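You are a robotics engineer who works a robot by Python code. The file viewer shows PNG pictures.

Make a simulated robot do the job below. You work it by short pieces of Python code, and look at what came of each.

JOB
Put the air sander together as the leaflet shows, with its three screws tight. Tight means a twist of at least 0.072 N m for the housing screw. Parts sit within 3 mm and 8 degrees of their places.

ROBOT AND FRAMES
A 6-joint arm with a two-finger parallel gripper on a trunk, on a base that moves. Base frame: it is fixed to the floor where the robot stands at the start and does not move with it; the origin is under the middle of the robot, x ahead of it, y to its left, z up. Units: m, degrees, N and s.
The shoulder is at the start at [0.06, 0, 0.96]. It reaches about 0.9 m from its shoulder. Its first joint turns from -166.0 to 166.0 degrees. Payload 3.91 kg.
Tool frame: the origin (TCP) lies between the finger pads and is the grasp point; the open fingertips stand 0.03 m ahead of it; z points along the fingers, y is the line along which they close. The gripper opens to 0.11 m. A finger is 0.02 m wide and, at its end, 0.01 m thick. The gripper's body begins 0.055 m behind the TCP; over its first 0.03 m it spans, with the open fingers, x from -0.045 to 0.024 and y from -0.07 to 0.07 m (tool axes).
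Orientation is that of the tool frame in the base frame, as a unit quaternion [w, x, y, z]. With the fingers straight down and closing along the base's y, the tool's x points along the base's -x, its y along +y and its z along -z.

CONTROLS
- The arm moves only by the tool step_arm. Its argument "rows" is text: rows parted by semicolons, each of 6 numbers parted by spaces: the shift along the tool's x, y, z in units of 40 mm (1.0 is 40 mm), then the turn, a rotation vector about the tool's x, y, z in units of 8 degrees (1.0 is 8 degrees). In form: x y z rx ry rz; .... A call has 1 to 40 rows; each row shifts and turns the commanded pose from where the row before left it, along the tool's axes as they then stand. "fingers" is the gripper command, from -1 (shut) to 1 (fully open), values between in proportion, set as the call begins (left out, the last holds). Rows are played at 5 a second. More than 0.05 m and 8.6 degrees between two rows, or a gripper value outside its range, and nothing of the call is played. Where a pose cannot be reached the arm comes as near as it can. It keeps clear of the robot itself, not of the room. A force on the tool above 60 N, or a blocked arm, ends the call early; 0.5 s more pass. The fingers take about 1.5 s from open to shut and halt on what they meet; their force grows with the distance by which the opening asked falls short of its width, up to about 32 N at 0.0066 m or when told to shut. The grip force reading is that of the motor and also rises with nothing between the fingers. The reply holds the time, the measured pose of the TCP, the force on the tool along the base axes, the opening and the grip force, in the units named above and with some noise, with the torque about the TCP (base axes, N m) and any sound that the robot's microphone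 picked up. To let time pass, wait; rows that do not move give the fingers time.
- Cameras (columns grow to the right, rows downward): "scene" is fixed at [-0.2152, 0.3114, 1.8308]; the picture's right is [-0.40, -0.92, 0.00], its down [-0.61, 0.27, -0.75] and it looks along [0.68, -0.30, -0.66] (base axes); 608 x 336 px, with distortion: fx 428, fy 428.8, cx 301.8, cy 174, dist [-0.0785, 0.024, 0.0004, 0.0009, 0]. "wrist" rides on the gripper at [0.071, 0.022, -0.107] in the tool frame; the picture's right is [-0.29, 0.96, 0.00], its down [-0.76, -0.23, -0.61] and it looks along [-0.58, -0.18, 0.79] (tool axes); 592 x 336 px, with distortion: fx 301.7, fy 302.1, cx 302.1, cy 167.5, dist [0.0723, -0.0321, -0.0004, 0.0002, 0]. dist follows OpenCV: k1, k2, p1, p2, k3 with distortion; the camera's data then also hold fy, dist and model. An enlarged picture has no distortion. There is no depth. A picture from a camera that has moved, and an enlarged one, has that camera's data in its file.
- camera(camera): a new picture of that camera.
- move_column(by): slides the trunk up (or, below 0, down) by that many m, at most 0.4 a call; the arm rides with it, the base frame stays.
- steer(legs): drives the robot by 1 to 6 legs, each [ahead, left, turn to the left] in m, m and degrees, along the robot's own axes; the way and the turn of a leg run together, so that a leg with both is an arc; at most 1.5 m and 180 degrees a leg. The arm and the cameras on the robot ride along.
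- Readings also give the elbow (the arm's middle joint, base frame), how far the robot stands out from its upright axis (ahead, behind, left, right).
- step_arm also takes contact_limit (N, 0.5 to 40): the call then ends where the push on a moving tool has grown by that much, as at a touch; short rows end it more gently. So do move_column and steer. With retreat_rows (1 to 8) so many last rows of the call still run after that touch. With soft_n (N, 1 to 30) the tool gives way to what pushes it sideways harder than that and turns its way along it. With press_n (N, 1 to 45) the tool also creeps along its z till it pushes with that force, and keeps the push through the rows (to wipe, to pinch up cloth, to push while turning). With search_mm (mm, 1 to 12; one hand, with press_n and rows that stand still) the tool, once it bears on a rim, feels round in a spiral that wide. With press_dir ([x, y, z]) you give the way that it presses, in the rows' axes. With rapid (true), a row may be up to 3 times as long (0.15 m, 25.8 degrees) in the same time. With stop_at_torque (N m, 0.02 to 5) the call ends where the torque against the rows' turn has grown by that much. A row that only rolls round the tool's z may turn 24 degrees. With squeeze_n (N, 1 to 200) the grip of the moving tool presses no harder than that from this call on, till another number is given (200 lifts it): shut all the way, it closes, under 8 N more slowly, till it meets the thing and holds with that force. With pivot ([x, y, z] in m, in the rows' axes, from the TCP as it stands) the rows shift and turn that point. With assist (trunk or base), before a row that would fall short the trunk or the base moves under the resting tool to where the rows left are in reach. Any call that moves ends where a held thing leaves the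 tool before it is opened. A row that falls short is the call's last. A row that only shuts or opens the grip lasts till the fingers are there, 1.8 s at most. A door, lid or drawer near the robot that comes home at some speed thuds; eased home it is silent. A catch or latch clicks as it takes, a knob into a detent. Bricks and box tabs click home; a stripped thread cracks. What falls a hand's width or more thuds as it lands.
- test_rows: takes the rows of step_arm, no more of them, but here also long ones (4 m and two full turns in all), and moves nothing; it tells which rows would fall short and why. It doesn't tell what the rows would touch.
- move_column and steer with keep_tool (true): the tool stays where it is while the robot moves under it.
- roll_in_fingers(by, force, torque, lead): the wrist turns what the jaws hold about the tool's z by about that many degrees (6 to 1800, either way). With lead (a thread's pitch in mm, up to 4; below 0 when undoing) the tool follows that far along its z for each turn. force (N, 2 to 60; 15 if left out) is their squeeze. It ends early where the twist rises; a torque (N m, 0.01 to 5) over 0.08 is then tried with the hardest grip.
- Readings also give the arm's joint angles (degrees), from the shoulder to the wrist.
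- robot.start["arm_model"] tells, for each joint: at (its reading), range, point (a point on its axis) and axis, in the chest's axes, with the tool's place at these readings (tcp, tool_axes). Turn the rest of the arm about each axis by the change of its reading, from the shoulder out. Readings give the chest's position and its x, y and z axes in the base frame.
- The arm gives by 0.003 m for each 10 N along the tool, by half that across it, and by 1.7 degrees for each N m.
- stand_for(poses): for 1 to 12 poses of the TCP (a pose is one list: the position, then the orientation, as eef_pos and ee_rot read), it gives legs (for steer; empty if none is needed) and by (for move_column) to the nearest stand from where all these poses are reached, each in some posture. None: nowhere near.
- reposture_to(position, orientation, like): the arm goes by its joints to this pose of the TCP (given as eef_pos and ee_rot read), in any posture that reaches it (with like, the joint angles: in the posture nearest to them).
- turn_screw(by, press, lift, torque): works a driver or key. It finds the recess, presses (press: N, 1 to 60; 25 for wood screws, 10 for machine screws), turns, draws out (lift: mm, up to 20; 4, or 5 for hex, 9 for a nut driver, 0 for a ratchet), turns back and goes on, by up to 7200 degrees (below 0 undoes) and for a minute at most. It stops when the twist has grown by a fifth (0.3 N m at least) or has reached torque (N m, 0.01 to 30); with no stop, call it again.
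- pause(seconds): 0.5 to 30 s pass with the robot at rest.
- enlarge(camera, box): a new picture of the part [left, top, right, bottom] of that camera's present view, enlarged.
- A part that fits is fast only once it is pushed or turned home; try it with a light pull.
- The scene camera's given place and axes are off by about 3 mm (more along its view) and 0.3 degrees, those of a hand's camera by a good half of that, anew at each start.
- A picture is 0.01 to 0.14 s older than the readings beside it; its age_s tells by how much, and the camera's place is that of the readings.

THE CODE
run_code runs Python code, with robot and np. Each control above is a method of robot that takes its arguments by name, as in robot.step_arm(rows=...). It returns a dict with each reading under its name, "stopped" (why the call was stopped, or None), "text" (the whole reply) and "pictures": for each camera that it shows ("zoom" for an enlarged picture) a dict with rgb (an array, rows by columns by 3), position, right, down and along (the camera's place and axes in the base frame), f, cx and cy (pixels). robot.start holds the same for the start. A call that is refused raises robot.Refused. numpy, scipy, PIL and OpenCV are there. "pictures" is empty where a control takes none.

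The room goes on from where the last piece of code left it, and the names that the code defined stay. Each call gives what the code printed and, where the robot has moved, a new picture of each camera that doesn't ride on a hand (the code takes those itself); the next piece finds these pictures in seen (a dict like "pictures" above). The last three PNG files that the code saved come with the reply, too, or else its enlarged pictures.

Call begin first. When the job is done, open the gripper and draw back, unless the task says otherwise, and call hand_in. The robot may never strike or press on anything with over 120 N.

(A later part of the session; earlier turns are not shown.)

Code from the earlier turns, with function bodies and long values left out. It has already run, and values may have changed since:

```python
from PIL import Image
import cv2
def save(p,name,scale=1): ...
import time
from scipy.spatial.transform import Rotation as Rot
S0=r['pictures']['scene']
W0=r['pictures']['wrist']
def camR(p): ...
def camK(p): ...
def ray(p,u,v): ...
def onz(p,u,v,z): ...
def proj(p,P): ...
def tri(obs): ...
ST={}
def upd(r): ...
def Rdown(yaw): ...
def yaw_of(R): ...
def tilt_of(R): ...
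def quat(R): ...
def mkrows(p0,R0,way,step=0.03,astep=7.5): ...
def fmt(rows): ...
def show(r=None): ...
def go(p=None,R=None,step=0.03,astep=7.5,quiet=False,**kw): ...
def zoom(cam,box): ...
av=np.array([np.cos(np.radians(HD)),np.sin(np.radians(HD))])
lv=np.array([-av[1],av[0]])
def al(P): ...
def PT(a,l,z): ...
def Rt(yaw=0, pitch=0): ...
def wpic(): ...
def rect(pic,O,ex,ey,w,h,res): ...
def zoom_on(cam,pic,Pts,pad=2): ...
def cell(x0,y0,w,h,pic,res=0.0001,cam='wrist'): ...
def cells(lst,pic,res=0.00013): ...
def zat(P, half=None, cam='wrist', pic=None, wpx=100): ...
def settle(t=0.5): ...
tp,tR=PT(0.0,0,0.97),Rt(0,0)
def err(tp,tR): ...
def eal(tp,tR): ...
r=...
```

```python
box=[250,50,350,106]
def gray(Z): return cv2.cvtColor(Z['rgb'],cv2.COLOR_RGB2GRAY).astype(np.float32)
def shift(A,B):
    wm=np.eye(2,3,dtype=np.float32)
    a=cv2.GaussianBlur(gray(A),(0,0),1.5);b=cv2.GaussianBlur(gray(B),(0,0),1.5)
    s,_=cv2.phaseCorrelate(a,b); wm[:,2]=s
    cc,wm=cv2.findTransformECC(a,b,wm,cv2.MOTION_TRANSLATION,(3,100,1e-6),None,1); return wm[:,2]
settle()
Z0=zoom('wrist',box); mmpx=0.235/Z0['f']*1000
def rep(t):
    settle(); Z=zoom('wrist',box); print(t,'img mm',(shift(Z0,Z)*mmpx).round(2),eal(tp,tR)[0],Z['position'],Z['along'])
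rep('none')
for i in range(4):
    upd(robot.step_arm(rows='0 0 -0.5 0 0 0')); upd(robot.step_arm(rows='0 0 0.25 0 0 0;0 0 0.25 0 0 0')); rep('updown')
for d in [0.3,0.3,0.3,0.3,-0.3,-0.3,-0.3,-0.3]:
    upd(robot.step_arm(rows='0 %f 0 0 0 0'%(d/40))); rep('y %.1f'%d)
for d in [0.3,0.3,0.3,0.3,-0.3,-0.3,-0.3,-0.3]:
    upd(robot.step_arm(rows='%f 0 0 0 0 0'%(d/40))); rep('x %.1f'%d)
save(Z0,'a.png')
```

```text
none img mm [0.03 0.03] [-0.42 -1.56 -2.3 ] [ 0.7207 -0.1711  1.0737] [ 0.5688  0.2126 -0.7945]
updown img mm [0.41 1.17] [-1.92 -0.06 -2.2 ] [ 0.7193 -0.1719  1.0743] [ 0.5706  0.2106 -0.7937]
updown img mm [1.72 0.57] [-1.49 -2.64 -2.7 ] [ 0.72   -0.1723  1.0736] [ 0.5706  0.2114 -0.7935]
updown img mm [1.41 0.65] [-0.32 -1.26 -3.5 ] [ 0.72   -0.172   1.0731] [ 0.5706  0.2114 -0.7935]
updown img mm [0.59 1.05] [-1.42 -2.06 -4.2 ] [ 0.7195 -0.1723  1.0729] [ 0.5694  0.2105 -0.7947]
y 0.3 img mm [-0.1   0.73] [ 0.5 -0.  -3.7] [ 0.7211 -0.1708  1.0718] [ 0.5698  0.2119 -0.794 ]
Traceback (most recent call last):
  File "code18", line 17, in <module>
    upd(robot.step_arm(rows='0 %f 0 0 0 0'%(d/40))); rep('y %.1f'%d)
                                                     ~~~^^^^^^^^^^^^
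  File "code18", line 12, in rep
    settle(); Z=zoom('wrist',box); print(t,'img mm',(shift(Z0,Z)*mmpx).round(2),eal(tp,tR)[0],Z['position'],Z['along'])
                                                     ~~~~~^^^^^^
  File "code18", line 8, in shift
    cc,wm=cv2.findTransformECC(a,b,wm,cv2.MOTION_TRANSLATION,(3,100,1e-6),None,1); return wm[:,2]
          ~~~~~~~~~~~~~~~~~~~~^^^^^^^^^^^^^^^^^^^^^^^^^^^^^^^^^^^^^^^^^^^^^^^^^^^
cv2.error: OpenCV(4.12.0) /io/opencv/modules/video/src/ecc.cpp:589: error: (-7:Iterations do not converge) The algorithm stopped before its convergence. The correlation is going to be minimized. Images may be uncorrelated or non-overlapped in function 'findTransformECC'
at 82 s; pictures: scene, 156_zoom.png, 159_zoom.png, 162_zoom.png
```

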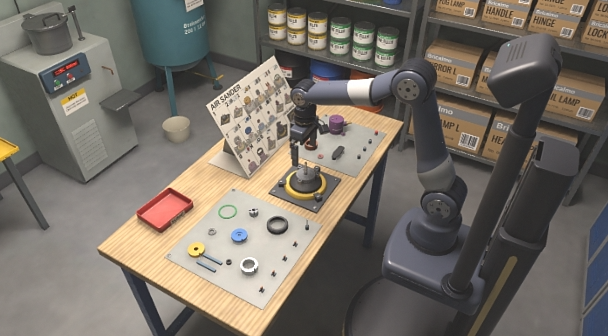

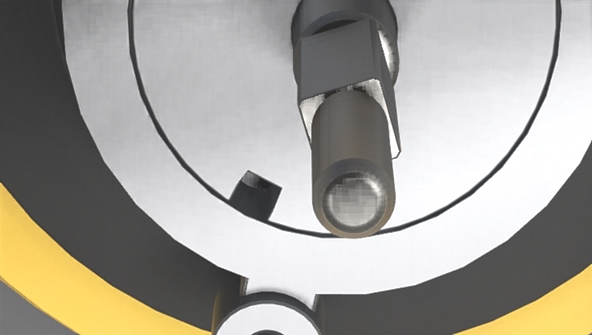

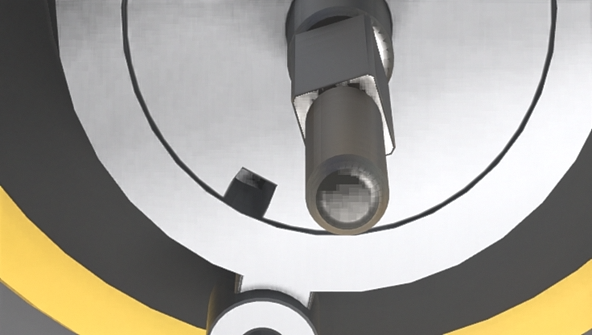

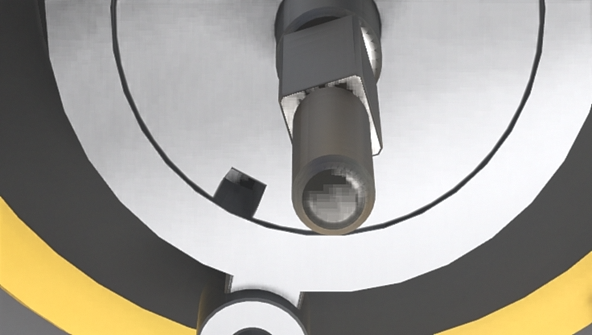

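```python
A3=np.r_[av,0];L3=np.r_[lv,0]
def top(pic,C,half,res=0.0001):
    # view from above as the robot sees it: up = ahead, right = -left
    C=np.array(C,float); O=C+half*A3+half*L3
    return rect(pic,O,-L3,-A3,2*half,2*half,res)
def tmatch(A,B,m=40):
    a=cv2.cvtColor(A,cv2.COLOR_RGB2GRAY).astype(np.float32);b=cv2.cvtColor(B,cv2.COLOR_RGB2GRAY).astype(np.float32)
    a=cv2.GaussianBlur(a,(0,0),1)-cv2.GaussianBlur(a,(0,0),5);b=cv2.GaussianBlur(b,(0,0),1)-cv2.GaussianBlur(b,(0,0),5)
    res=cv2.matchTemplate(b,a[m:-m,m:-m],cv2.TM_CCOEFF_NORMED); y,x=np.unravel_index(res.argmax(),res.shape)
    def sub(l,c,r): return 0.5*(l-r)/(l-2*c+r)
    try: return np.array([x-m+sub(*res[y,x-1:x+2]),y-m+sub(*res[y-1:y+2,x])])
    except: return np.array([x-m,y-m])
Cc=PT(0.016,-0.012,0.848)
data=[]
def rec(t):
    settle(); Z=zat(Cc,wpx=100); T=top(Z,Cc,0.011); data.append((t,Z,T))
    s=tmatch(data[0][2],T)*0.1
    Rc=camR(Z); Rtool=Rc@Rct0.T; ptool=Z['position']-Rtool@pc0
    print('%8s'%t,'resid a,l',np.array([-s[1],-s[0]]).round(2),'eef',eal(tp,tR)[0],'camtcp',np.r_[al(ptool)*1000,(ptool[2]-0.97)*1000].round(2),np.degrees(Rot.from_matrix(Rtool@tR.T).as_rotvec()).round(2))
Rct0=np.diag([-1.,1,-1]).T@camR(W0); pc0=np.array([0.071,0.022,-0.107])
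rec('none')
for i in range(5):
    upd(robot.step_arm(rows='0 0 -0.5 0 0 0')); upd(robot.step_arm(rows='0 0 0.25 0 0 0;0 0 0.25 0 0 0')); rec('updown')
for d in [0.3,0.3,0.3,0.3,-0.3,-0.3,-0.3,-0.3]:
    upd(robot.step_arm(rows='0 %f 0 0 0 0'%(d/40))); rec('y %.1f'%d)
for d in [0.3,0.3,0.3,0.3,-0.3,-0.3,-0.3,-0.3]:
    upd(robot.step_arm(rows='%f 0 0 0 0 0'%(d/40))); rec('x %.1f'%d)
save(np.hstack([d[2] for d in data[:6]]),'a.png')
```

```text
none resid a,l [-0. -0.] eef [-0.14  0.48 -3.5 ] camtcp [ 0.77  1.14 -4.51] [ 0.14 -0.02  0.12]
  updown resid a,l [0.93 0.07] eef [ 0.76  0.18 -3.1 ] camtcp [ 1.55  0.01 -3.04] [ 0.26 -0.12  0.09]
  updown resid a,l [ 0.12 -0.21] eef [-0.18 -1.24 -2.3 ] camtcp [-0.1 -0.5 -2.3] [ 0.16 -0.02  0.15]
  updown resid a,l [ 0.25 -0.17] eef [-0.38 -0.34 -3.4 ] camtcp [-0.34 -0.82 -2.7 ] [ 0.16 -0.02  0.15]
  updown resid a,l [-0.54 -0.35] eef [-1.5 -0.5 -4.2] camtcp [-0.74 -1.37 -4.31] [ 0.12 -0.03  0.14]
  updown resid a,l [ 0.58 -0.37] eef [ 0.36  0.98 -3.  ] camtcp [ 1.19 -0.12 -4.36] [ 0.16 -0.05  0.06]
   y 0.3 resid a,l [ 0.6  -0.34] eef [ 0.36  0.98 -2.9 ] camtcp [ 1.2  -0.13 -4.36] [ 0.16 -0.06  0.05]
   y 0.3 resid a,l [ 0.56 -0.38] eef [-0.82 -0.26 -3.3 ] camtcp [ 1.   -0.21 -3.86] [ 0.16 -0.06  0.06]
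   y 0.3 resid a,l [ 0.52 -0.42] eef [-0.82 -0.26 -3.3 ] camtcp [ 0.99 -0.22 -3.96] [ 0.16 -0.05  0.05]
   y 0.3 resid a,l [ 0.03 -1.04] eef [-0.24  1.18 -3.1 ] camtcp [ 0.7   0.56 -3.61] [ 0.17 -0.1   0.  ]
  y -0.3 resid a,l [ 0.7  -1.22] eef [ 0.98  0.14 -2.7 ] camtcp [ 1.05 -0.22 -2.5 ] [ 0.08 -0.13  0.04]
  y -0.3 resid a,l [ 0.61 -1.21] eef [ 1.04  0.22 -2.7 ] camtcp [ 0.97 -0.16 -2.5 ] [ 0.08 -0.13  0.04]
  y -0.3 resid a,l [ 0.6 -1.2] eef [ 1.04  0.22 -2.7 ] camtcp [ 0.97 -0.16 -2.5 ] [ 0.08 -0.13  0.04]
  y -0.3 resid a,l [ 0.61 -1.21] eef [ 0.98  0.14 -2.7 ] camtcp [ 0.97 -0.16 -2.5 ] [ 0.08 -0.13  0.04]
   x 0.3 resid a,l [-0.2  -0.48] eef [ 0.24 -1.68 -1.9 ] camtcp [-0.41 -0.57 -2.88] [0.18 0.05 0.08]
   x 0.3 resid a,l [-0.13 -0.38] eef [ 0.3 -1.6 -1.9] camtcp [-0.35 -0.49 -2.88] [0.18 0.05 0.08]
   x 0.3 resid a,l [-0.13 -0.38] eef [ 0.3 -1.6 -1.9] camtcp [-0.35 -0.49 -2.88] [0.18 0.05 0.08]
   x 0.3 resid a,l [-0.12 -0.39] eef [ 0.3 -1.6 -1.9] camtcp [-0.35 -0.49 -2.88] [0.18 0.05 0.08]
  x -0.3 resid a,l [0.84 0.58] eef [-1.06 -0.58 -3.2 ] camtcp [-0.01  1.34 -3.69] [0.17 0.05 0.16]
  x -0.3 resid a,l [0.83 0.59] eef [-1.06 -0.58 -3.2 ] camtcp [-0.02  1.34 -3.69] [0.17 0.05 0.16]
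  x -0.3 resid a,l [0.41 0.05] eef [-0.82  0.74 -4.1 ] camtcp [ 0.25  0.38 -3.3 ] [ 0.21 -0.09  0.08]
  x -0.3 resid a,l [0.4  0.01] eef [-0.9  0.8 -4.1] camtcp [ 0.24  0.38 -3.3 ] [ 0.21 -0.08  0.08]
at 106 s; pictures: scene, a.png
```

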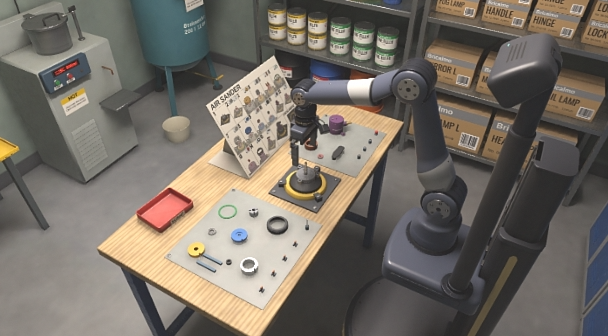

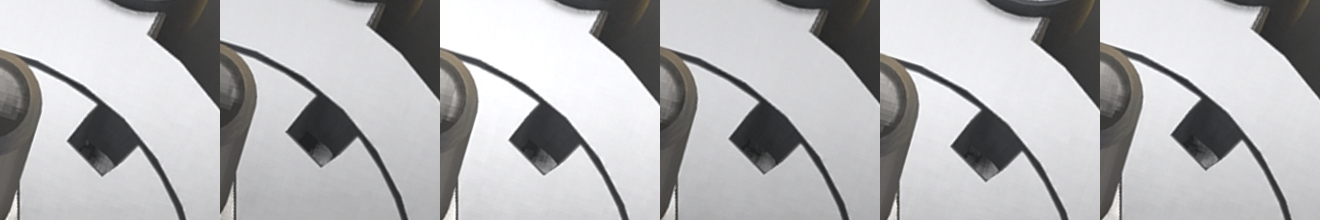

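```python
import os,glob,pickle
def mosaic(box,cam='wrist',tw=148,F=None):
    # sharp, undistorted picture of a box of the source view, from several enlargements
    Wd,H=(592,336) if cam=='wrist' else (608,336)
    x0,y0,x1,y1=max(0,box[0]),max(0,box[1]),min(Wd,box[2]),min(H,box[3])
    th=int(tw*H/Wd); ov=6
    nx=max(1,int(np.ceil((x1-x0-ov)/(tw-ov)))); ny=max(1,int(np.ceil((y1-y0-ov)/(th-ov))))
    xs_=np.linspace(x0,x1-tw,nx) if nx>1 else [np.clip((x0+x1-tw)/2,0,Wd-tw)]
    ys_=np.linspace(y0,y1-th,ny) if ny>1 else [np.clip((y0+y1-th)/2,0,H-th)]
    T=[zoom(cam,[round(x),round(y),round(x)+tw,round(y)+th]) for y in ys_ for x in xs_]
    F=F or float(np.mean([t['f'] for t in T]))
    lo=np.min([[-t['cx']/t['f'],-t['cy']/t['f']] for t in T],0); hi=np.max([[(t['rgb'].shape[1]-1-t['cx'])/t['f'],(t['rgb'].shape[0]-1-t['cy'])/t['f']] for t in T],0)
    cx,cy=-lo*F; w,h=((hi-lo)*F).astype(int)
    acc=np.zeros((h,w,3),np.float32); ws=np.zeros((h,w),np.float32)
    for t in T:
        s=F/t['f']; M=np.array([[s,0,cx-s*t['cx']],[0,s,cy-s*t['cy']]])
        hh,ww=t['rgb'].shape[:2]
        wt=np.minimum.outer(np.minimum(np.arange(hh),np.arange(hh)[::-1]),np.minimum(np.arange(ww),np.arange(ww)[::-1])).astype(np.float32)
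        wt=np.clip(wt-1,0,20)**2
        im=cv2.warpAffine(t['rgb'].astype(np.float32),M,(w,h),flags=cv2.INTER_CUBIC,borderMode=cv2.BORDER_REPLICATE); wt=cv2.warpAffine(wt,M,(w,h))
        acc+=im*wt[...,None]; ws+=wt
    out=np.clip(acc/np.maximum(ws,1e-6)[...,None],0,255).astype(np.uint8)
    P={k:T[0][k] for k in ('position','right','down','along')}; P.update(rgb=out,f=F,cx=cx,cy=cy,valid=ws>0.5,cam=cam,tp=ST['p'].copy(),tR=ST['R'].copy(),cp=CMD['p'].copy(),cR=CMD['R'].copy(),w=ST['r'].get('grip_width'))
    return P
def look(P,rad,cam='wrist',tw=148):
    pic=wpic() if cam=='wrist' else S0
    u,v=proj(pic,P)[0]; d=(np.array(P)-pic['position'])@camR(pic)[:,2]; k=rad/d*pic['f']*1.05
    return mosaic([u-k,v-k,u+k,v+k],cam,tw)
# track the commanded pose
CMD={'p':tp+np.r_[0*av,-0.0033],'R':ST['R'].copy()}
DEV=[]
def mv(p=None,R=None,step=0.03,astep=7.5,quiet=True,via=(),**kw):
    p=CMD['p'] if p is None else np.array(p,float); R=CMD['R'] if R is None else R
    rows=mkrows(CMD['p'],CMD['R'],list(via)+[(p,R)],step,astep)
    while rows:
        r=upd(robot.step_arm(rows=fmt(rows[:40]),**kw)); rows=rows[40:]
        if r['stopped']: break
    if r['stopped']:
        CMD['p']=ST['p'].copy(); CMD['R']=ST['R'].copy(); print('STOP',r['stopped'])
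    else:
        CMD['p']=p.copy(); CMD['R']=R.copy(); DEV.append(np.r_[ST['p']-p,Rot.from_matrix(ST['R']@R.T).as_rotvec()])
    if not quiet: show()
    return r
t0=time.time(); CV=[]
for yaw,pit,a,l,z in [(0,0,0,0,0.96),(-45,0,0.0,0,0.95),(-90,0,0,0,0.96),(-135,0,0,0,0.97),(-90,0,0,0.02,1.03),(-60,-15,0.01,-0.02,0.96),(-30,25,-0.05,0.03,0.95),(0,30,-0.07,0,0.94),(0,0,-0.03,0,1.03),(0,-15,0.01,0,0.96),(45,0,0,0,0.95),(60,30,-0.035,-0.06,0.94),(90,0,0,0,0.96),(135,0,0,0,0.97),(90,0,0,-0.02,1.03),(20,0,-0.02,0,0.95)]:
    mv(PT(a,l,z),Rt(yaw,pit)); settle(); CV.append(look(PT(0,0,0.85),0.05))
    print(yaw,pit,(DEV[-1][:3]*1000).round(1),np.degrees(DEV[-1][3:]).round(2),CV[-1]['rgb'].shape)
print(time.time()-t0)
save(CV[0],'a.png');save(CV[7],'b.png');save(CV[9],'c.png')
```

```text
0 0 [ 0.3 -1.3  0.8] [0.22 0.07 0.09] (553, 592, 3)
-45 0 [ 0.2 -0.4 -0.6] [-0.32  0.37  0.09] (581, 604, 3)
-90 0 [-0.3  0.3  0.3] [-0.15  0.2   0.02] (549, 592, 3)
-135 0 [-0.5  0.7  1.8] [ 0.08 -0.09 -0.03] (518, 592, 3)
-90 0 [1.1 0.3 0.7] [0.05 0.1  0.54] (439, 591, 3)
-60 -15 [ 0.1 -0.5  1.8] [0.19 0.2  0.3 ] (561, 592, 3)
-30 25 [0.8 0.  1.4] [-0.31 -0.03  0.22] (550, 591, 3)
0 30 [-0.7  0.   0.9] [-0.06 -0.    0.19] (546, 592, 3)
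0 0 [-0.4  0.2 -1.5] [-0.25  0.04  0.2 ] (436, 591, 3)
0 -15 [-0.9 -2.  -0.1] [-0.09  0.13  0.2 ] (554, 591, 3)
45 0 [0.4 0.1 0.9] [0.   0.   0.46] (573, 608, 3)
60 30 [ 0.2 -0.1  0. ] [-0.18  0.08  0.5 ] (554, 591, 3)
90 0 [0.5 0.3 0.3] [-0.36  0.05  0.02] (541, 592, 3)
135 0 [-0.8 -0.2 -1.6] [-0.22  0.13  0.2 ] (522, 592, 3)
90 0 [0.1 1.  0.9] [-0.05  0.15  0.02] (443, 591, 3)
20 0 [-0.1 -0.7 -0.2] [-0.26 -0.01  0.23] (562, 592, 3)
57.25671410560608
at 139 s; pictures: scene, a.png, b.png, c.png
```

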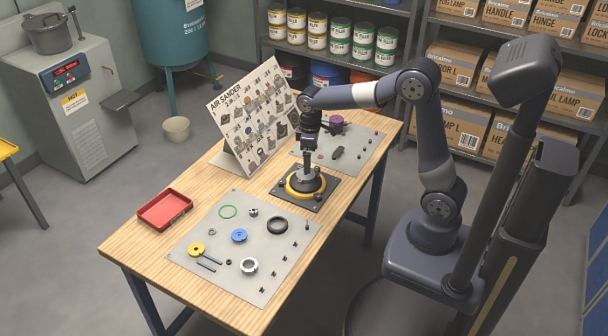

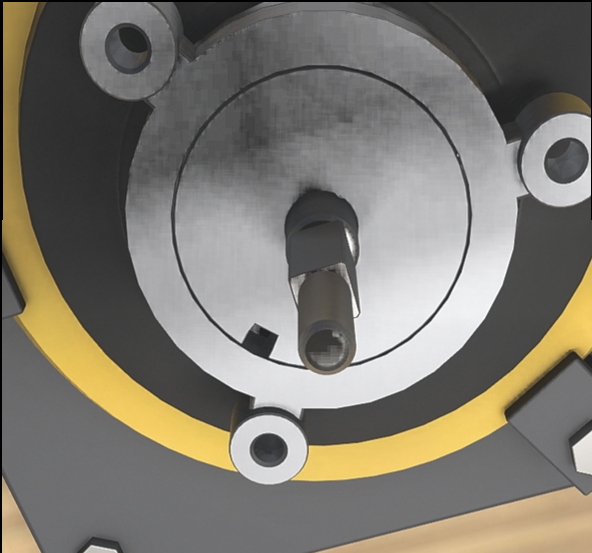

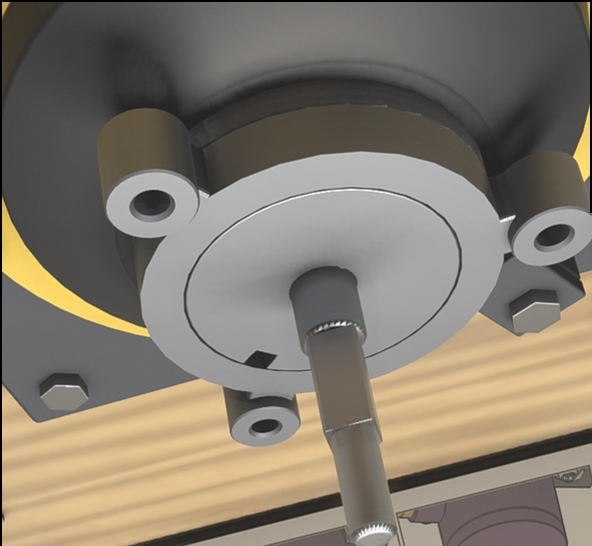

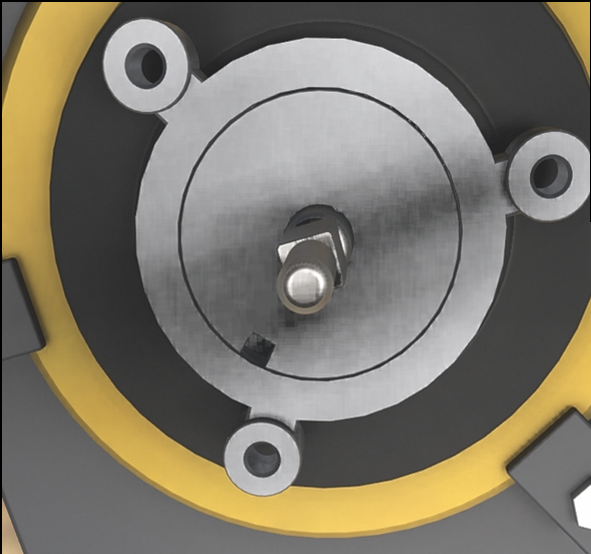

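```python
def grid(img,half,res,stepmm=10,col=(255,0,0)):
    img=img.copy(); n=img.shape[0]; c=half/res
    k=int(half*1000//stepmm)
    for i in range(-k,k+1):
        x=int(round(c+i*stepmm/1000/res))
        for j in range(-k,k+1):
            y=int(round(c+j*stepmm/1000/res)); cv2.drawMarker(img,(x,y),col,cv2.MARKER_CROSS,7 if (i or j) else 17,1)
    return img
save(np.vstack([np.hstack([grid(top(CV[i],PT(0,0,0.848),0.05,0.0002),0.05,0.0002) for i in ii]) for ii in [(0,2,12),(9,7,3)]]),'a.png')
```

```text
at 139 s; pictures: a.png
```

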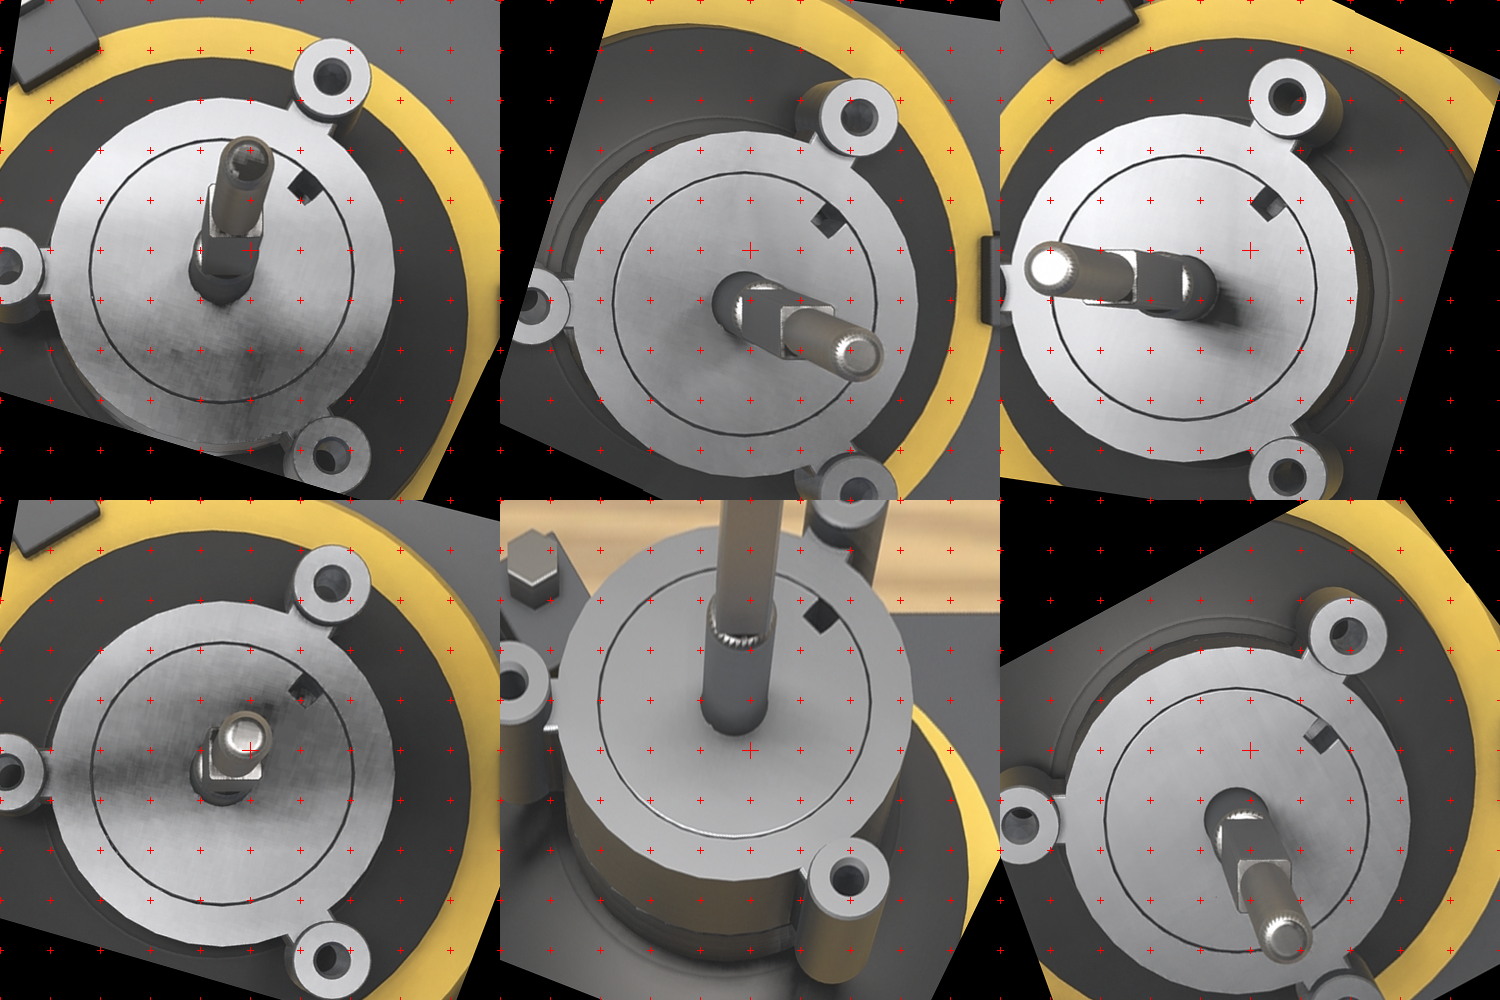

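```python
from scipy.optimize import least_squares
from scipy.ndimage import map_coordinates
def topuv(pic,C,half,res,x,y):
    P=np.array(C)+half*A3+half*L3-x*res*L3-y*res*A3; return (pic,*proj(pic,P)[0])
C_=PT(0,0,0.848)
for pts in [[(0,222,271),(2,244,304),(12,184,288),(9,222,274),(7,234,202),(3,236,320)],[(0,332,77),(2,358,117),(12,288,96),(9,332,83),(3,348,135)],[(0,332,455),(12,287,478),(9,332,459),(7,349,378)]]:
    P,e=tri([topuv(CV[i],C_,0.05,0.0002,x,y) for i,x,y in pts]); print(P,al(P),np.round(e,4))
def pj(cam,P):
    Q=(P-cam['o'])@cam['R']; return Q[:,:2]/Q[:,2:]*cam['f']+cam['c']
def mkcam(pic,o=None,R=None):
    return dict(o=np.array(pic['position']) if o is None else o,R=camR(pic) if R is None else R,f=pic['f'],c=np.array([pic['cx'],pic['cy']]))
def circ(C,r,n=48,a0=0,a1=360,R=None):
    t=np.radians(a0+(np.arange(n)+0.5)*(a1-a0)/n)
    ex,ey=(A3,L3) if R is None else (R[:,0],R[:,1])
    P=np.array(C)+r*(np.cos(t)[:,None]*ex+np.sin(t)[:,None]*ey); T=-np.sin(t)[:,None]*ex+np.cos(t)[:,None]*ey
    return P,T
def prep(pic):
    if 'fl' not in pic: pic['fl']=cv2.GaussianBlur(pic['rgb'].astype(np.float32),(0,0),0.8)
    return pic['fl']
def findedges(pic,cam,P,T,k=6,mode='edge',thr=4):
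    im=prep(pic); uv=pj(cam,P); t=pj(cam,P+T*1e-4)-uv; t/=np.linalg.norm(t,axis=1)[:,None]+1e-12; n=np.c_[t[:,1],-t[:,0]]
    s=np.arange(-k-1,k+1.01,0.5); prof=0
    for o in (-1,0,1):
        G=uv[:,None,:]+s[None,:,None]*n[:,None,:]+o*t[:,None,:]
        prof=prof+np.stack([map_coordinates(im[...,c],[G[...,1],G[...,0]],order=1,mode='nearest') for c in range(3)],-1)/3
    if mode=='edge': g=np.linalg.norm(prof[:,4:]-prof[:,:-4],axis=-1)/np.sqrt(3)/2; ss=s[2:-2]
    elif mode=='dark':
        m=prof.mean(-1); g=np.minimum(m[:,8:],m[:,:-8])-m[:,4:-4]; g=g/2; ss=s[4:-4]
    else:
        m=mode(prof); g=(m[:,4:]-m[:,:-4])/2; g=np.abs(g); ss=s[2:-2]
    gw=g*np.exp(-0.5*(ss/(1.2*k))**2)
    i=np.clip(gw.argmax(1),1,len(ss)-2); r=np.arange(len(i)); l,c,rr=g[r,i-1],g[r,i],g[r,i+1]
    d=ss[i]+0.5*np.clip(0.5*(l-rr)/np.where(np.abs(l-2*c+rr)>1e-9,l-2*c+rr,1),-1,1)
    q=uv+d[:,None]*n; H,Wd=im.shape[:2]
    ok=(c>thr)&(c>=l)&(c>=rr)&(q[:,0]>4)&(q[:,0]<Wd-5)&(q[:,1]>4)&(q[:,1]<H-5)
    if 'valid' in pic:
        if 'v2' not in pic: pic['v2']=cv2.erode(pic['valid'].astype(np.uint8),np.ones((9,9)))>0
        ok&=pic['v2'][np.clip(q[:,1].astype(int),0,H-1),np.clip(q[:,0].astype(int),0,Wd-1)]
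    return q,n,ok
def fit(x0,model,pics,ks=(12,6,3,2),prior=None,fs=0.5,verbose=True):
    # model(x) -> list of (picture index, cam, P, T, mode)
    x=np.array(x0,float)
    for k in ks:
        M=model(x); obs=[findedges(pics[m[0]],m[1],m[2],m[3],k,m[4]) for m in M]
        def res(x):
            out=[(((pj(m[1],m[2])-q)*n).sum(1))[ok] for m,(q,n,ok) in zip(model(x),obs)]
            return np.concatenate(out)
        sc=max(fs,k/5)
        def res2(x):
            r=res(x); r=np.sign(r)*sc*np.sqrt(np.log1p((r/sc)**2))
            return r if prior is None else np.r_[r,prior(x)]
        sol=least_squares(res2,x,x_scale=1.0,diff_step=None,max_nfev=25); x=sol.x
    r=res(x)
    if verbose: print('fit n',len(r),'of',sum(len(m[2]) for m in M),'med %.2f'%np.median(abs(r)),'inl %.2f'%np.mean(abs(r)<1))
    return x
def overlay(pic,items,sc=1,col=(255,0,0)):
    im=cv2.resize(pic['rgb'],None,fx=sc,fy=sc,interpolation=cv2.INTER_CUBIC)
    for m in items:
        for u,v in pj(m[1],m[2]): cv2.circle(im,(int(round(((u+.5)*sc-.5)*8)),int(round(((v+.5)*sc-.5)*8))),8,col,-1,cv2.LINE_AA,3)
    return im
```

```text
[ 0.7797 -0.1461  0.863 ] [-0.0083  0.0061] [0.0008 0.0002 0.0013 0.002  0.0016 0.0012]
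[ 0.8193 -0.1408  0.8675] [ 0.0265 -0.0135] [0.0013 0.0004 0.0004 0.0016 0.0014]
[ 0.764  -0.1827  0.8649] [-0.0428 -0.0137] [0.0006 0.0016 0.0019 0.0018]
at 139 s; pictures: none, as the robot has not moved
```

```python
def rv(x): return Rot.from_rotvec(np.radians(x)).as_matrix()
# nominal camera axes in the tool frame, averaged over views
Rct0=Rot.from_matrix([v['tR'].T@camR(v) for v in CV]).mean().as_matrix()
pc0=np.mean([(camR(v)@Rct0.T).T@(v['position']-v['tp']) for v in CV],0); print(Rct0,pc0)
pc0=np.array([0.071,0.022,-0.107])
HE=np.zeros(6)
def toolpose(v):
    Rtool=camR(v)@Rct0.T
    p=(v['position']-Rtool@pc0+v['tp'])/2
    return p,Rtool
def wcam(v,he=None,d=np.zeros(6)):
    he=HE if he is None else he
    p,Rtool=toolpose(v); p=p+d[:3]/1000; Rtool=rv(d[3:])@Rtool
    return mkcam(v,p+Rtool@(pc0+he[:3]/1000),Rtool@rv(he[3:])@Rct0)
def PM(a,l,z): return PT(a/1000,l/1000,z/1000)
def fixcurves(g):
    a,l,z,r1,r2,RL,ang,dz,ro,ri=g; out=[(*circ(PM(a,l,z),r1/1000,64),'dark'),(*circ(PM(a,l,z),r2/1000,64),'edge')]
    for k in range(3):
        t=np.radians(ang+120*k); C=PM(a+RL*np.cos(t),l+RL*np.sin(t),z+dz)
        out+=[(*circ(C,ro/1000,24),'edge'),(*circ(C,ri/1000,16),'edge')]
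    return out
G=np.array([-8.3,6.1,863,24.6,32.3,40,-30,3,7,3.4])
D=[]
for v in CV:
    def model(x): 
        cam=wcam(v,d=np.r_[x,0,0,0]); return [(0,cam,*c) for c in fixcurves(G)]
    x=fit(np.zeros(3),model,[v],ks=(20,12,8,4),prior=lambda x:x/2); D.append(np.r_[x,0,0,0]); print(x)
save(overlay(CV[0],[(0,wcam(CV[0],d=D[0]),*c) for c in fixcurves(G)],2),'a.png')
save(overlay(CV[7],[(0,wcam(CV[7],d=D[7]),*c) for c in fixcurves(G)],2),'b.png')
```

```text
[[-0.2894 -0.7601 -0.5818]
 [ 0.9572 -0.2298 -0.1758]
 [-0.0001 -0.6078  0.7941]] [ 0.0708  0.0218 -0.1065]
fit n 207 of 248 med 0.48 inl 0.83
[ 0.0931  0.2104 -0.2964]
fit n 194 of 248 med 0.34 inl 0.84
[-0.34    0.143  -0.1683]
fit n 209 of 248 med 0.40 inl 0.81
[-0.3554  0.3492  0.2517]
fit n 208 of 248 med 0.38 inl 0.80
[-0.5367  0.6704 -1.239 ]
fit n 222 of 248 med 0.34 inl 0.90
[-0.9353  0.0292 -1.3724]
fit n 194 of 248 med 0.36 inl 0.81
[-0.1363  0.0422 -0.2814]
fit n 203 of 248 med 0.47 inl 0.82
[ 1.5573 -1.3144 -0.2255]
fit n 210 of 248 med 0.42 inl 0.87
[0.6421 0.9461 0.1463]
fit n 231 of 248 med 0.40 inl 0.90
[ 0.2162 -0.1287 -1.5231]
fit n 221 of 248 med 0.51 inl 0.84
[-0.4551 -0.4398  0.0321]
fit n 201 of 248 med 0.36 inl 0.88
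[-0.0568 -0.565  -0.8544]
fit n 205 of 248 med 0.39 inl 0.84
[ 0.1958  1.1082 -0.3429]
fit n 218 of 248 med 0.47 inl 0.83
[ 0.6838 -0.0946 -1.0367]
fit n 212 of 248 med 0.43 inl 0.80
[ 0.3611  0.9068 -0.0208]
fit n 225 of 248 med 0.40 inl 0.88
[ 0.8522  0.4791 -2.0095]
fit n 207 of 248 med 0.41 inl 0.81
[ 0.077   0.184  -0.1335]
at 139 s; pictures: a.png, b.png
```

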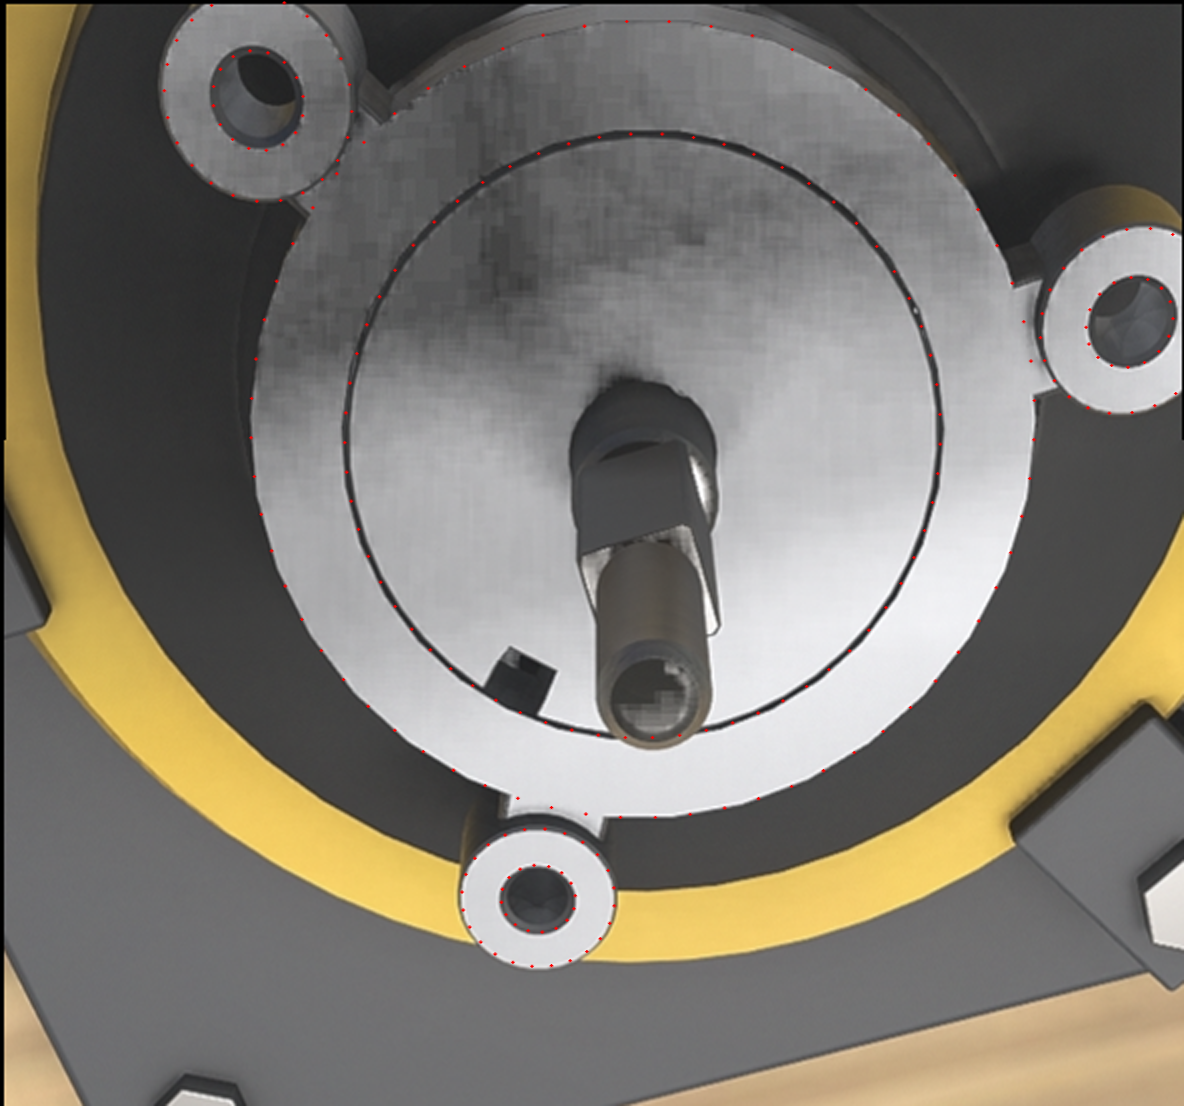

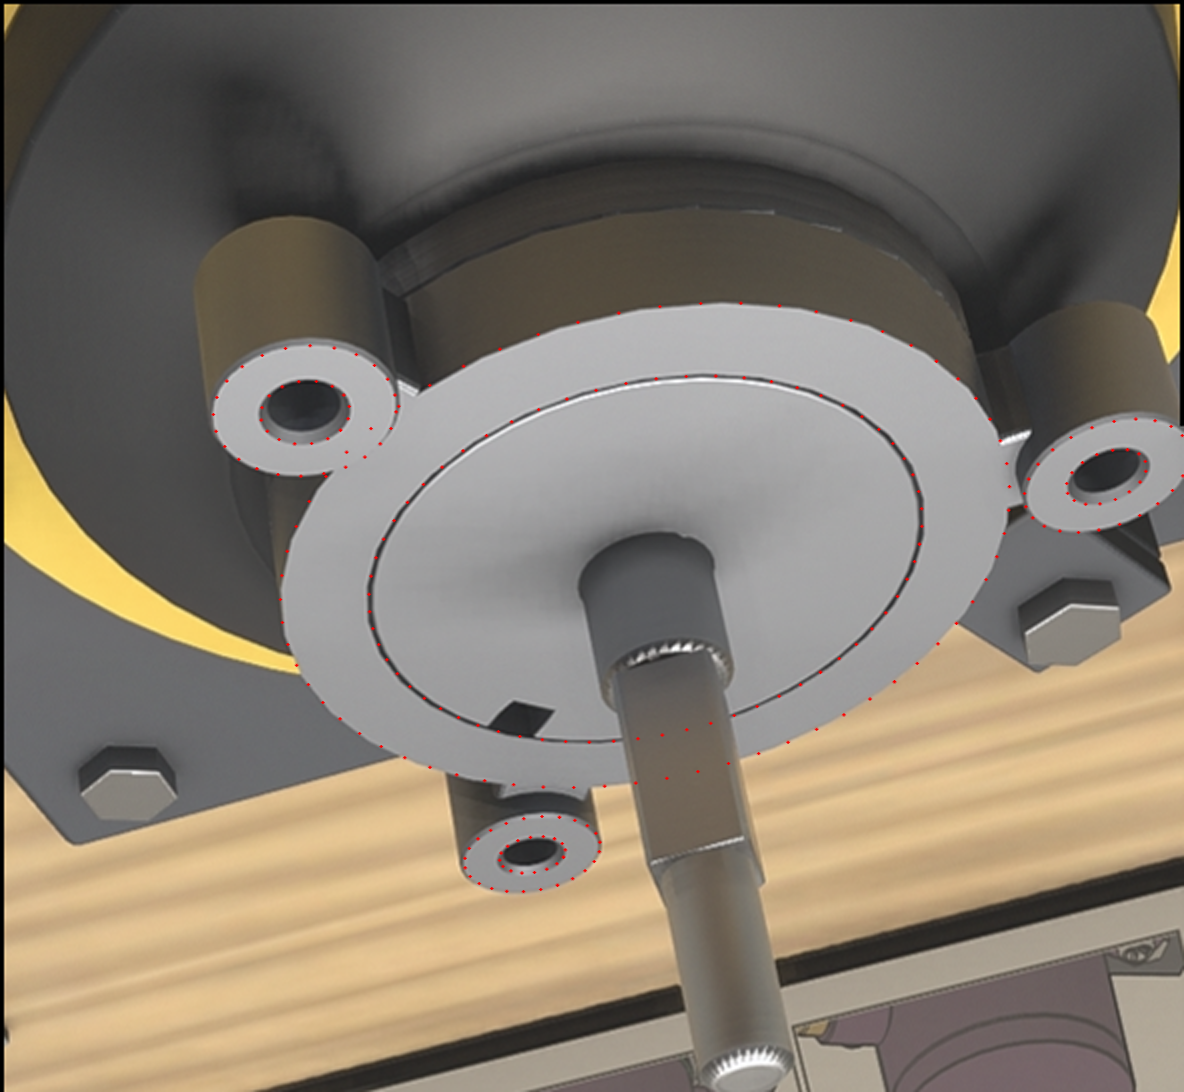

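```python
def model(x):
    cs=fixcurves(x[:10]); out=[]
    for i,v in enumerate(CV):
        cam=wcam(v,x[10:16],x[16+6*i:22+6*i]); out+=[(i,cam,*c) for c in cs]
    return out
sig=np.r_[[2]*3,[0.2]*3,np.tile([0.36,0.36,0.36,0.04,0.04,0.04],len(CV))]
t0=time.time()
X=fit(np.r_[G,np.zeros(6),np.concatenate(D)],model,CV,ks=(4,2,2),prior=lambda x:x[10:]/sig,fs=0.6)
print(time.time()-t0); print(X[:10]); print(X[10:16]); print(X[16:].reshape(-1,6).round(2))
G=X[:10].copy(); HE=X[10:16].copy(); D=X[16:].reshape(-1,6)
for v,d in zip(CV,D):
    p,Rr=toolpose(v); print(((p+d[:3]/1000-v['cp'])*1000).round(2),np.degrees(Rot.from_matrix(rv(d[3:])@Rr@v['cR'].T).as_rotvec()).round(2))
```

```text
fit n 3275 of 3968 med 0.09 inl 0.99
8.026904582977295
[ -8.5314   6.0363 861.4724  24.852   32.6865  40.7556 -30.1998   3.0624   7.1171   3.5229]
[ 1.1289 -0.2875 -0.8326 -0.0943  0.0203  0.136 ]
[[ 0.1   0.48  0.1   0.01 -0.01 -0.01]
 [ 0.07  0.28  0.03  0.01 -0.01 -0.  ]
 [ 0.19  0.1   0.58  0.    0.01  0.03]
 [-0.2   0.09 -0.67  0.01 -0.   -0.02]
 [-0.55 -0.02  0.06  0.    0.02 -0.03]
 [ 0.68 -0.16 -0.07 -0.   -0.02 -0.03]
 [ 0.63 -1.11  0.2  -0.03 -0.03 -0.01]
 [-0.47  0.43  0.36  0.03 -0.    0.  ]
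 [-0.1  -0.09  0.01 -0.    0.01  0.  ]
 [-0.24  0.04  0.4   0.    0.   -0.02]
 [-0.4  -0.36 -0.58 -0.01  0.01 -0.  ]
 [-0.07 -0.23 -0.06  0.    0.    0.01]
 [ 0.21 -0.28 -0.51 -0.02 -0.   -0.03]
 [-0.03  0.36  0.47  0.02 -0.    0.04]
 [ 0.51  0.1  -0.44  0.   -0.02  0.01]
 [-0.31  0.37  0.12  0.    0.    0.04]]
[-0.32 -0.29  0.1 ] [0.05 0.01 0.1 ]
[0.89 1.12 0.17] [-0.33  0.34  0.24]
[-0.42  0.19  0.26] [-0.09  0.12  0.22]
[-0.78  0.48  0.43] [-0.01 -0.22  0.24]
[-0.15  0.39  0.55] [0.03 0.21 0.32]
[ 0.58 -0.4   1.34] [-0.01  0.06  0.24]
[ 1.14 -0.47  1.73] [-0.22  0.13 -0.  ]
[-0.34 -0.13  0.6 ] [-0.04 -0.01  0.15]
[-0.45  0.06 -1.66] [-0.24 -0.13  0.23]
[-0.08 -0.52  0.52] [-0.13  0.03  0.3 ]
[ 0.08 -0.03 -0.1 ] [-0.09  0.09  0.29]
[ 0.37  0.64 -0.09] [-0.29  0.15  0.4 ]
[ 0.61  0.95 -0.89] [-0.14  0.15  0.08]
[ 0.22  0.9  -0.38] [-0.17  0.01  0.08]
[-0.69  1.3  -0.41] [-0.17  0.12  0.18]
[-0.69  0.47  0.26] [-0.23  0.14  0.22]
at 139 s; pictures: none, as the robot has not moved
```

```python
C0=PM(*G[:3])
def PC(a,l,z): return C0+np.r_[(a*av+l*lv)/1000,z/1000]   # mm from the deck's centre
def rel(P): d=(np.array(P)-C0)*1000; return np.array([d[:2]@av,d[:2]@lv,d[2]])
SIG=np.array([0.36,0.36,0.36,0.04,0.04,0.04])
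def locate(v,curves=None,ks=(10,5,2),verbose=False,d0=None):
    cs=curves or fixcurves(G)
    d=fit(np.zeros(6) if d0 is None else d0,lambda x:[(0,wcam(v,d=x),*c) for c in cs],[v],ks=ks,prior=lambda x:x/SIG,verbose=verbose)
    v['d']=d; p,Rr=toolpose(v); v['P']=p+d[:3]/1000; v['Rt']=rv(d[3:])@Rr; v['C']=wcam(v,d=d); return v['P'],v['Rt']
def truth(t):
    settle(); v=zat(PC(0,0,0),wpx=170); P,Rr=locate(v)
    e=rel(P)-rel(CMD['p']); print('%10s'%t,'true',rel(P).round(2),'true-cmd',e.round(2),np.degrees(Rot.from_matrix(Rr@CMD['R'].T).as_rotvec()).round(2),ST['r']['clock']); return e
mv(PC(0,0,120),Rt(0,0)); truth('start')
for i in range(5): mv(CMD['p']-[0,0,0.002]); truth('z-2')
for i in range(5): mv(CMD['p']-[0,0,0.002],step=0.0002); truth('z-2 slow')
for i in range(5): mv(CMD['p']-[0,0,0.002],contact_limit=3); truth('z-2 cl')
for i in range(5): upd(robot.move_column(by=0.004)); CMD['p'][2]+=0.004; truth('col+4')
for i in range(5): upd(robot.move_column(by=-0.004,contact_limit=3)); CMD['p'][2]-=0.004; truth('col-4 cl')
Image.new('RGB',(8,8)).save('a.png')
```

```text
start true [ -0.53   0.1  119.8 ] true-cmd [-0.53  0.1  -0.2 ] [-0.17  0.06  0.42] 140.7
       z-2 true [ -0.32   0.35 118.48] true-cmd [-0.32  0.35  0.48] [-0.25  0.06  0.45] 141.9
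       z-2 true [  0.68  -0.26 116.37] true-cmd [ 0.68 -0.26  0.37] [-0.34  0.14  0.43] 142.9
       z-2 true [ -0.01   0.11 114.41] true-cmd [-0.01  0.11  0.41] [-0.21  0.07  0.42] 144.2
       z-2 true [ -0.03   0.13 111.98] true-cmd [-0.03  0.13 -0.02] [-0.28  0.13  0.47] 145.4
       z-2 true [ -0.42   0.19 110.31] true-cmd [-0.42  0.19  0.31] [-0.32  0.07  0.44] 146.4
  z-2 slow true [  0.24   0.66 107.42] true-cmd [ 0.24  0.66 -0.58] [-0.22  0.08  0.42] 149.1
  z-2 slow true [  0.79   1.12 106.31] true-cmd [0.79 1.12 0.31] [-0.28  0.06  0.43] 151.7
  z-2 slow true [ -0.12   0.12 103.49] true-cmd [-0.12  0.12 -0.51] [-0.21  0.16  0.45] 154.6
  z-2 slow true [  0.13   0.63 102.79] true-cmd [0.13 0.63 0.79] [-0.28  0.05  0.47] 157.9
  z-2 slow true [ -0.5   -0.03 100.48] true-cmd [-0.5  -0.03  0.48] [-0.27  0.11  0.39] 160.5
    z-2 cl true [-0.69 -0.15 98.99] true-cmd [-0.69 -0.15  0.99] [-0.25  0.15  0.44] 161.5
    z-2 cl true [-0.66  0.14 96.58] true-cmd [-0.66  0.14  0.58] [-0.23  0.12  0.43] 162.7
    z-2 cl true [-0.77  0.13 94.93] true-cmd [-0.77  0.13  0.93] [-0.29  0.13  0.46] 163.8
    z-2 cl true [ 0.23 -0.25 93.09] true-cmd [ 0.23 -0.25  1.09] [-0.32  0.08  0.48] 164.9
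    z-2 cl true [-0.24 -0.08 90.18] true-cmd [-0.24 -0.08  0.18] [-0.3   0.15  0.49] 166.1
     col+4 true [-0.67 -0.05 93.64] true-cmd [-0.67 -0.05 -0.36] [-0.26 -0.    0.41] 167.3
     col+4 true [-0.03  0.32 97.94] true-cmd [-0.03  0.32 -0.06] [-0.33  0.12  0.41] 168.4
     col+4 true [ -0.46   0.13 102.09] true-cmd [-0.46  0.13  0.09] [-0.31  0.13  0.39] 169.8
     col+4 true [ -0.73  -0.05 105.48] true-cmd [-0.73 -0.05 -0.52] [-0.23  0.13  0.38] 171.0
     col+4 true [ -0.18   0.38 109.98] true-cmd [-0.18  0.38 -0.02] [-0.26  0.15  0.41] 172.2
  col-4 cl true [ -0.54   0.2  106.33] true-cmd [-0.54  0.2   0.33] [-0.22  0.15  0.41] 173.5
  col-4 cl true [ -0.86   0.27 102.59] true-cmd [-0.86  0.27  0.59] [-0.32  0.12  0.46] 174.8
  col-4 cl true [-0.81  0.29 98.11] true-cmd [-0.81  0.29  0.11] [-0.26  0.13  0.41] 176.2
  col-4 cl true [-0.63  0.04 94.29] true-cmd [-0.63  0.04  0.29] [-0.28  0.08  0.41] 177.6
  col-4 cl true [-0.9  -0.1  90.26] true-cmd [-0.9  -0.1   0.26] [-0.31  0.13  0.43] 178.8
at 179 s; pictures: scene, a.png
```

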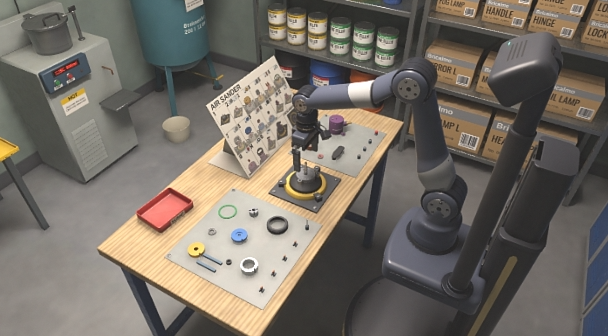

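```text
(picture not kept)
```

```python
mv(PC(0,0,160),Rt(0,0))
def wtop(v,C,half,res,cam=None):
    cam=cam or v.get('C') or wcam(v)
    p=dict(rgb=v['rgb'],position=cam['o'],right=cam['R'][:,0],down=cam['R'][:,1],along=cam['R'][:,2],f=v['f'],cx=v['cx'],cy=v['cy'])
    return top(p,C,half,res)
SV={}
for nm,a,l,yaw in [('L1',60,230,0),('L2',60,380,0),('L3',170,380,0),('L4',170,220,0)]:
    mv(PC(a,l,190),Rt(yaw,0)); settle(); SV[nm]=mosaic([60,0,560,200],tw=260)
save(SV['L1'],'a.png');save(SV['L2'],'b.png');save(SV['L3'],'c.png')
```

```text
at 188 s; pictures: scene, a.png, b.png, c.png
```

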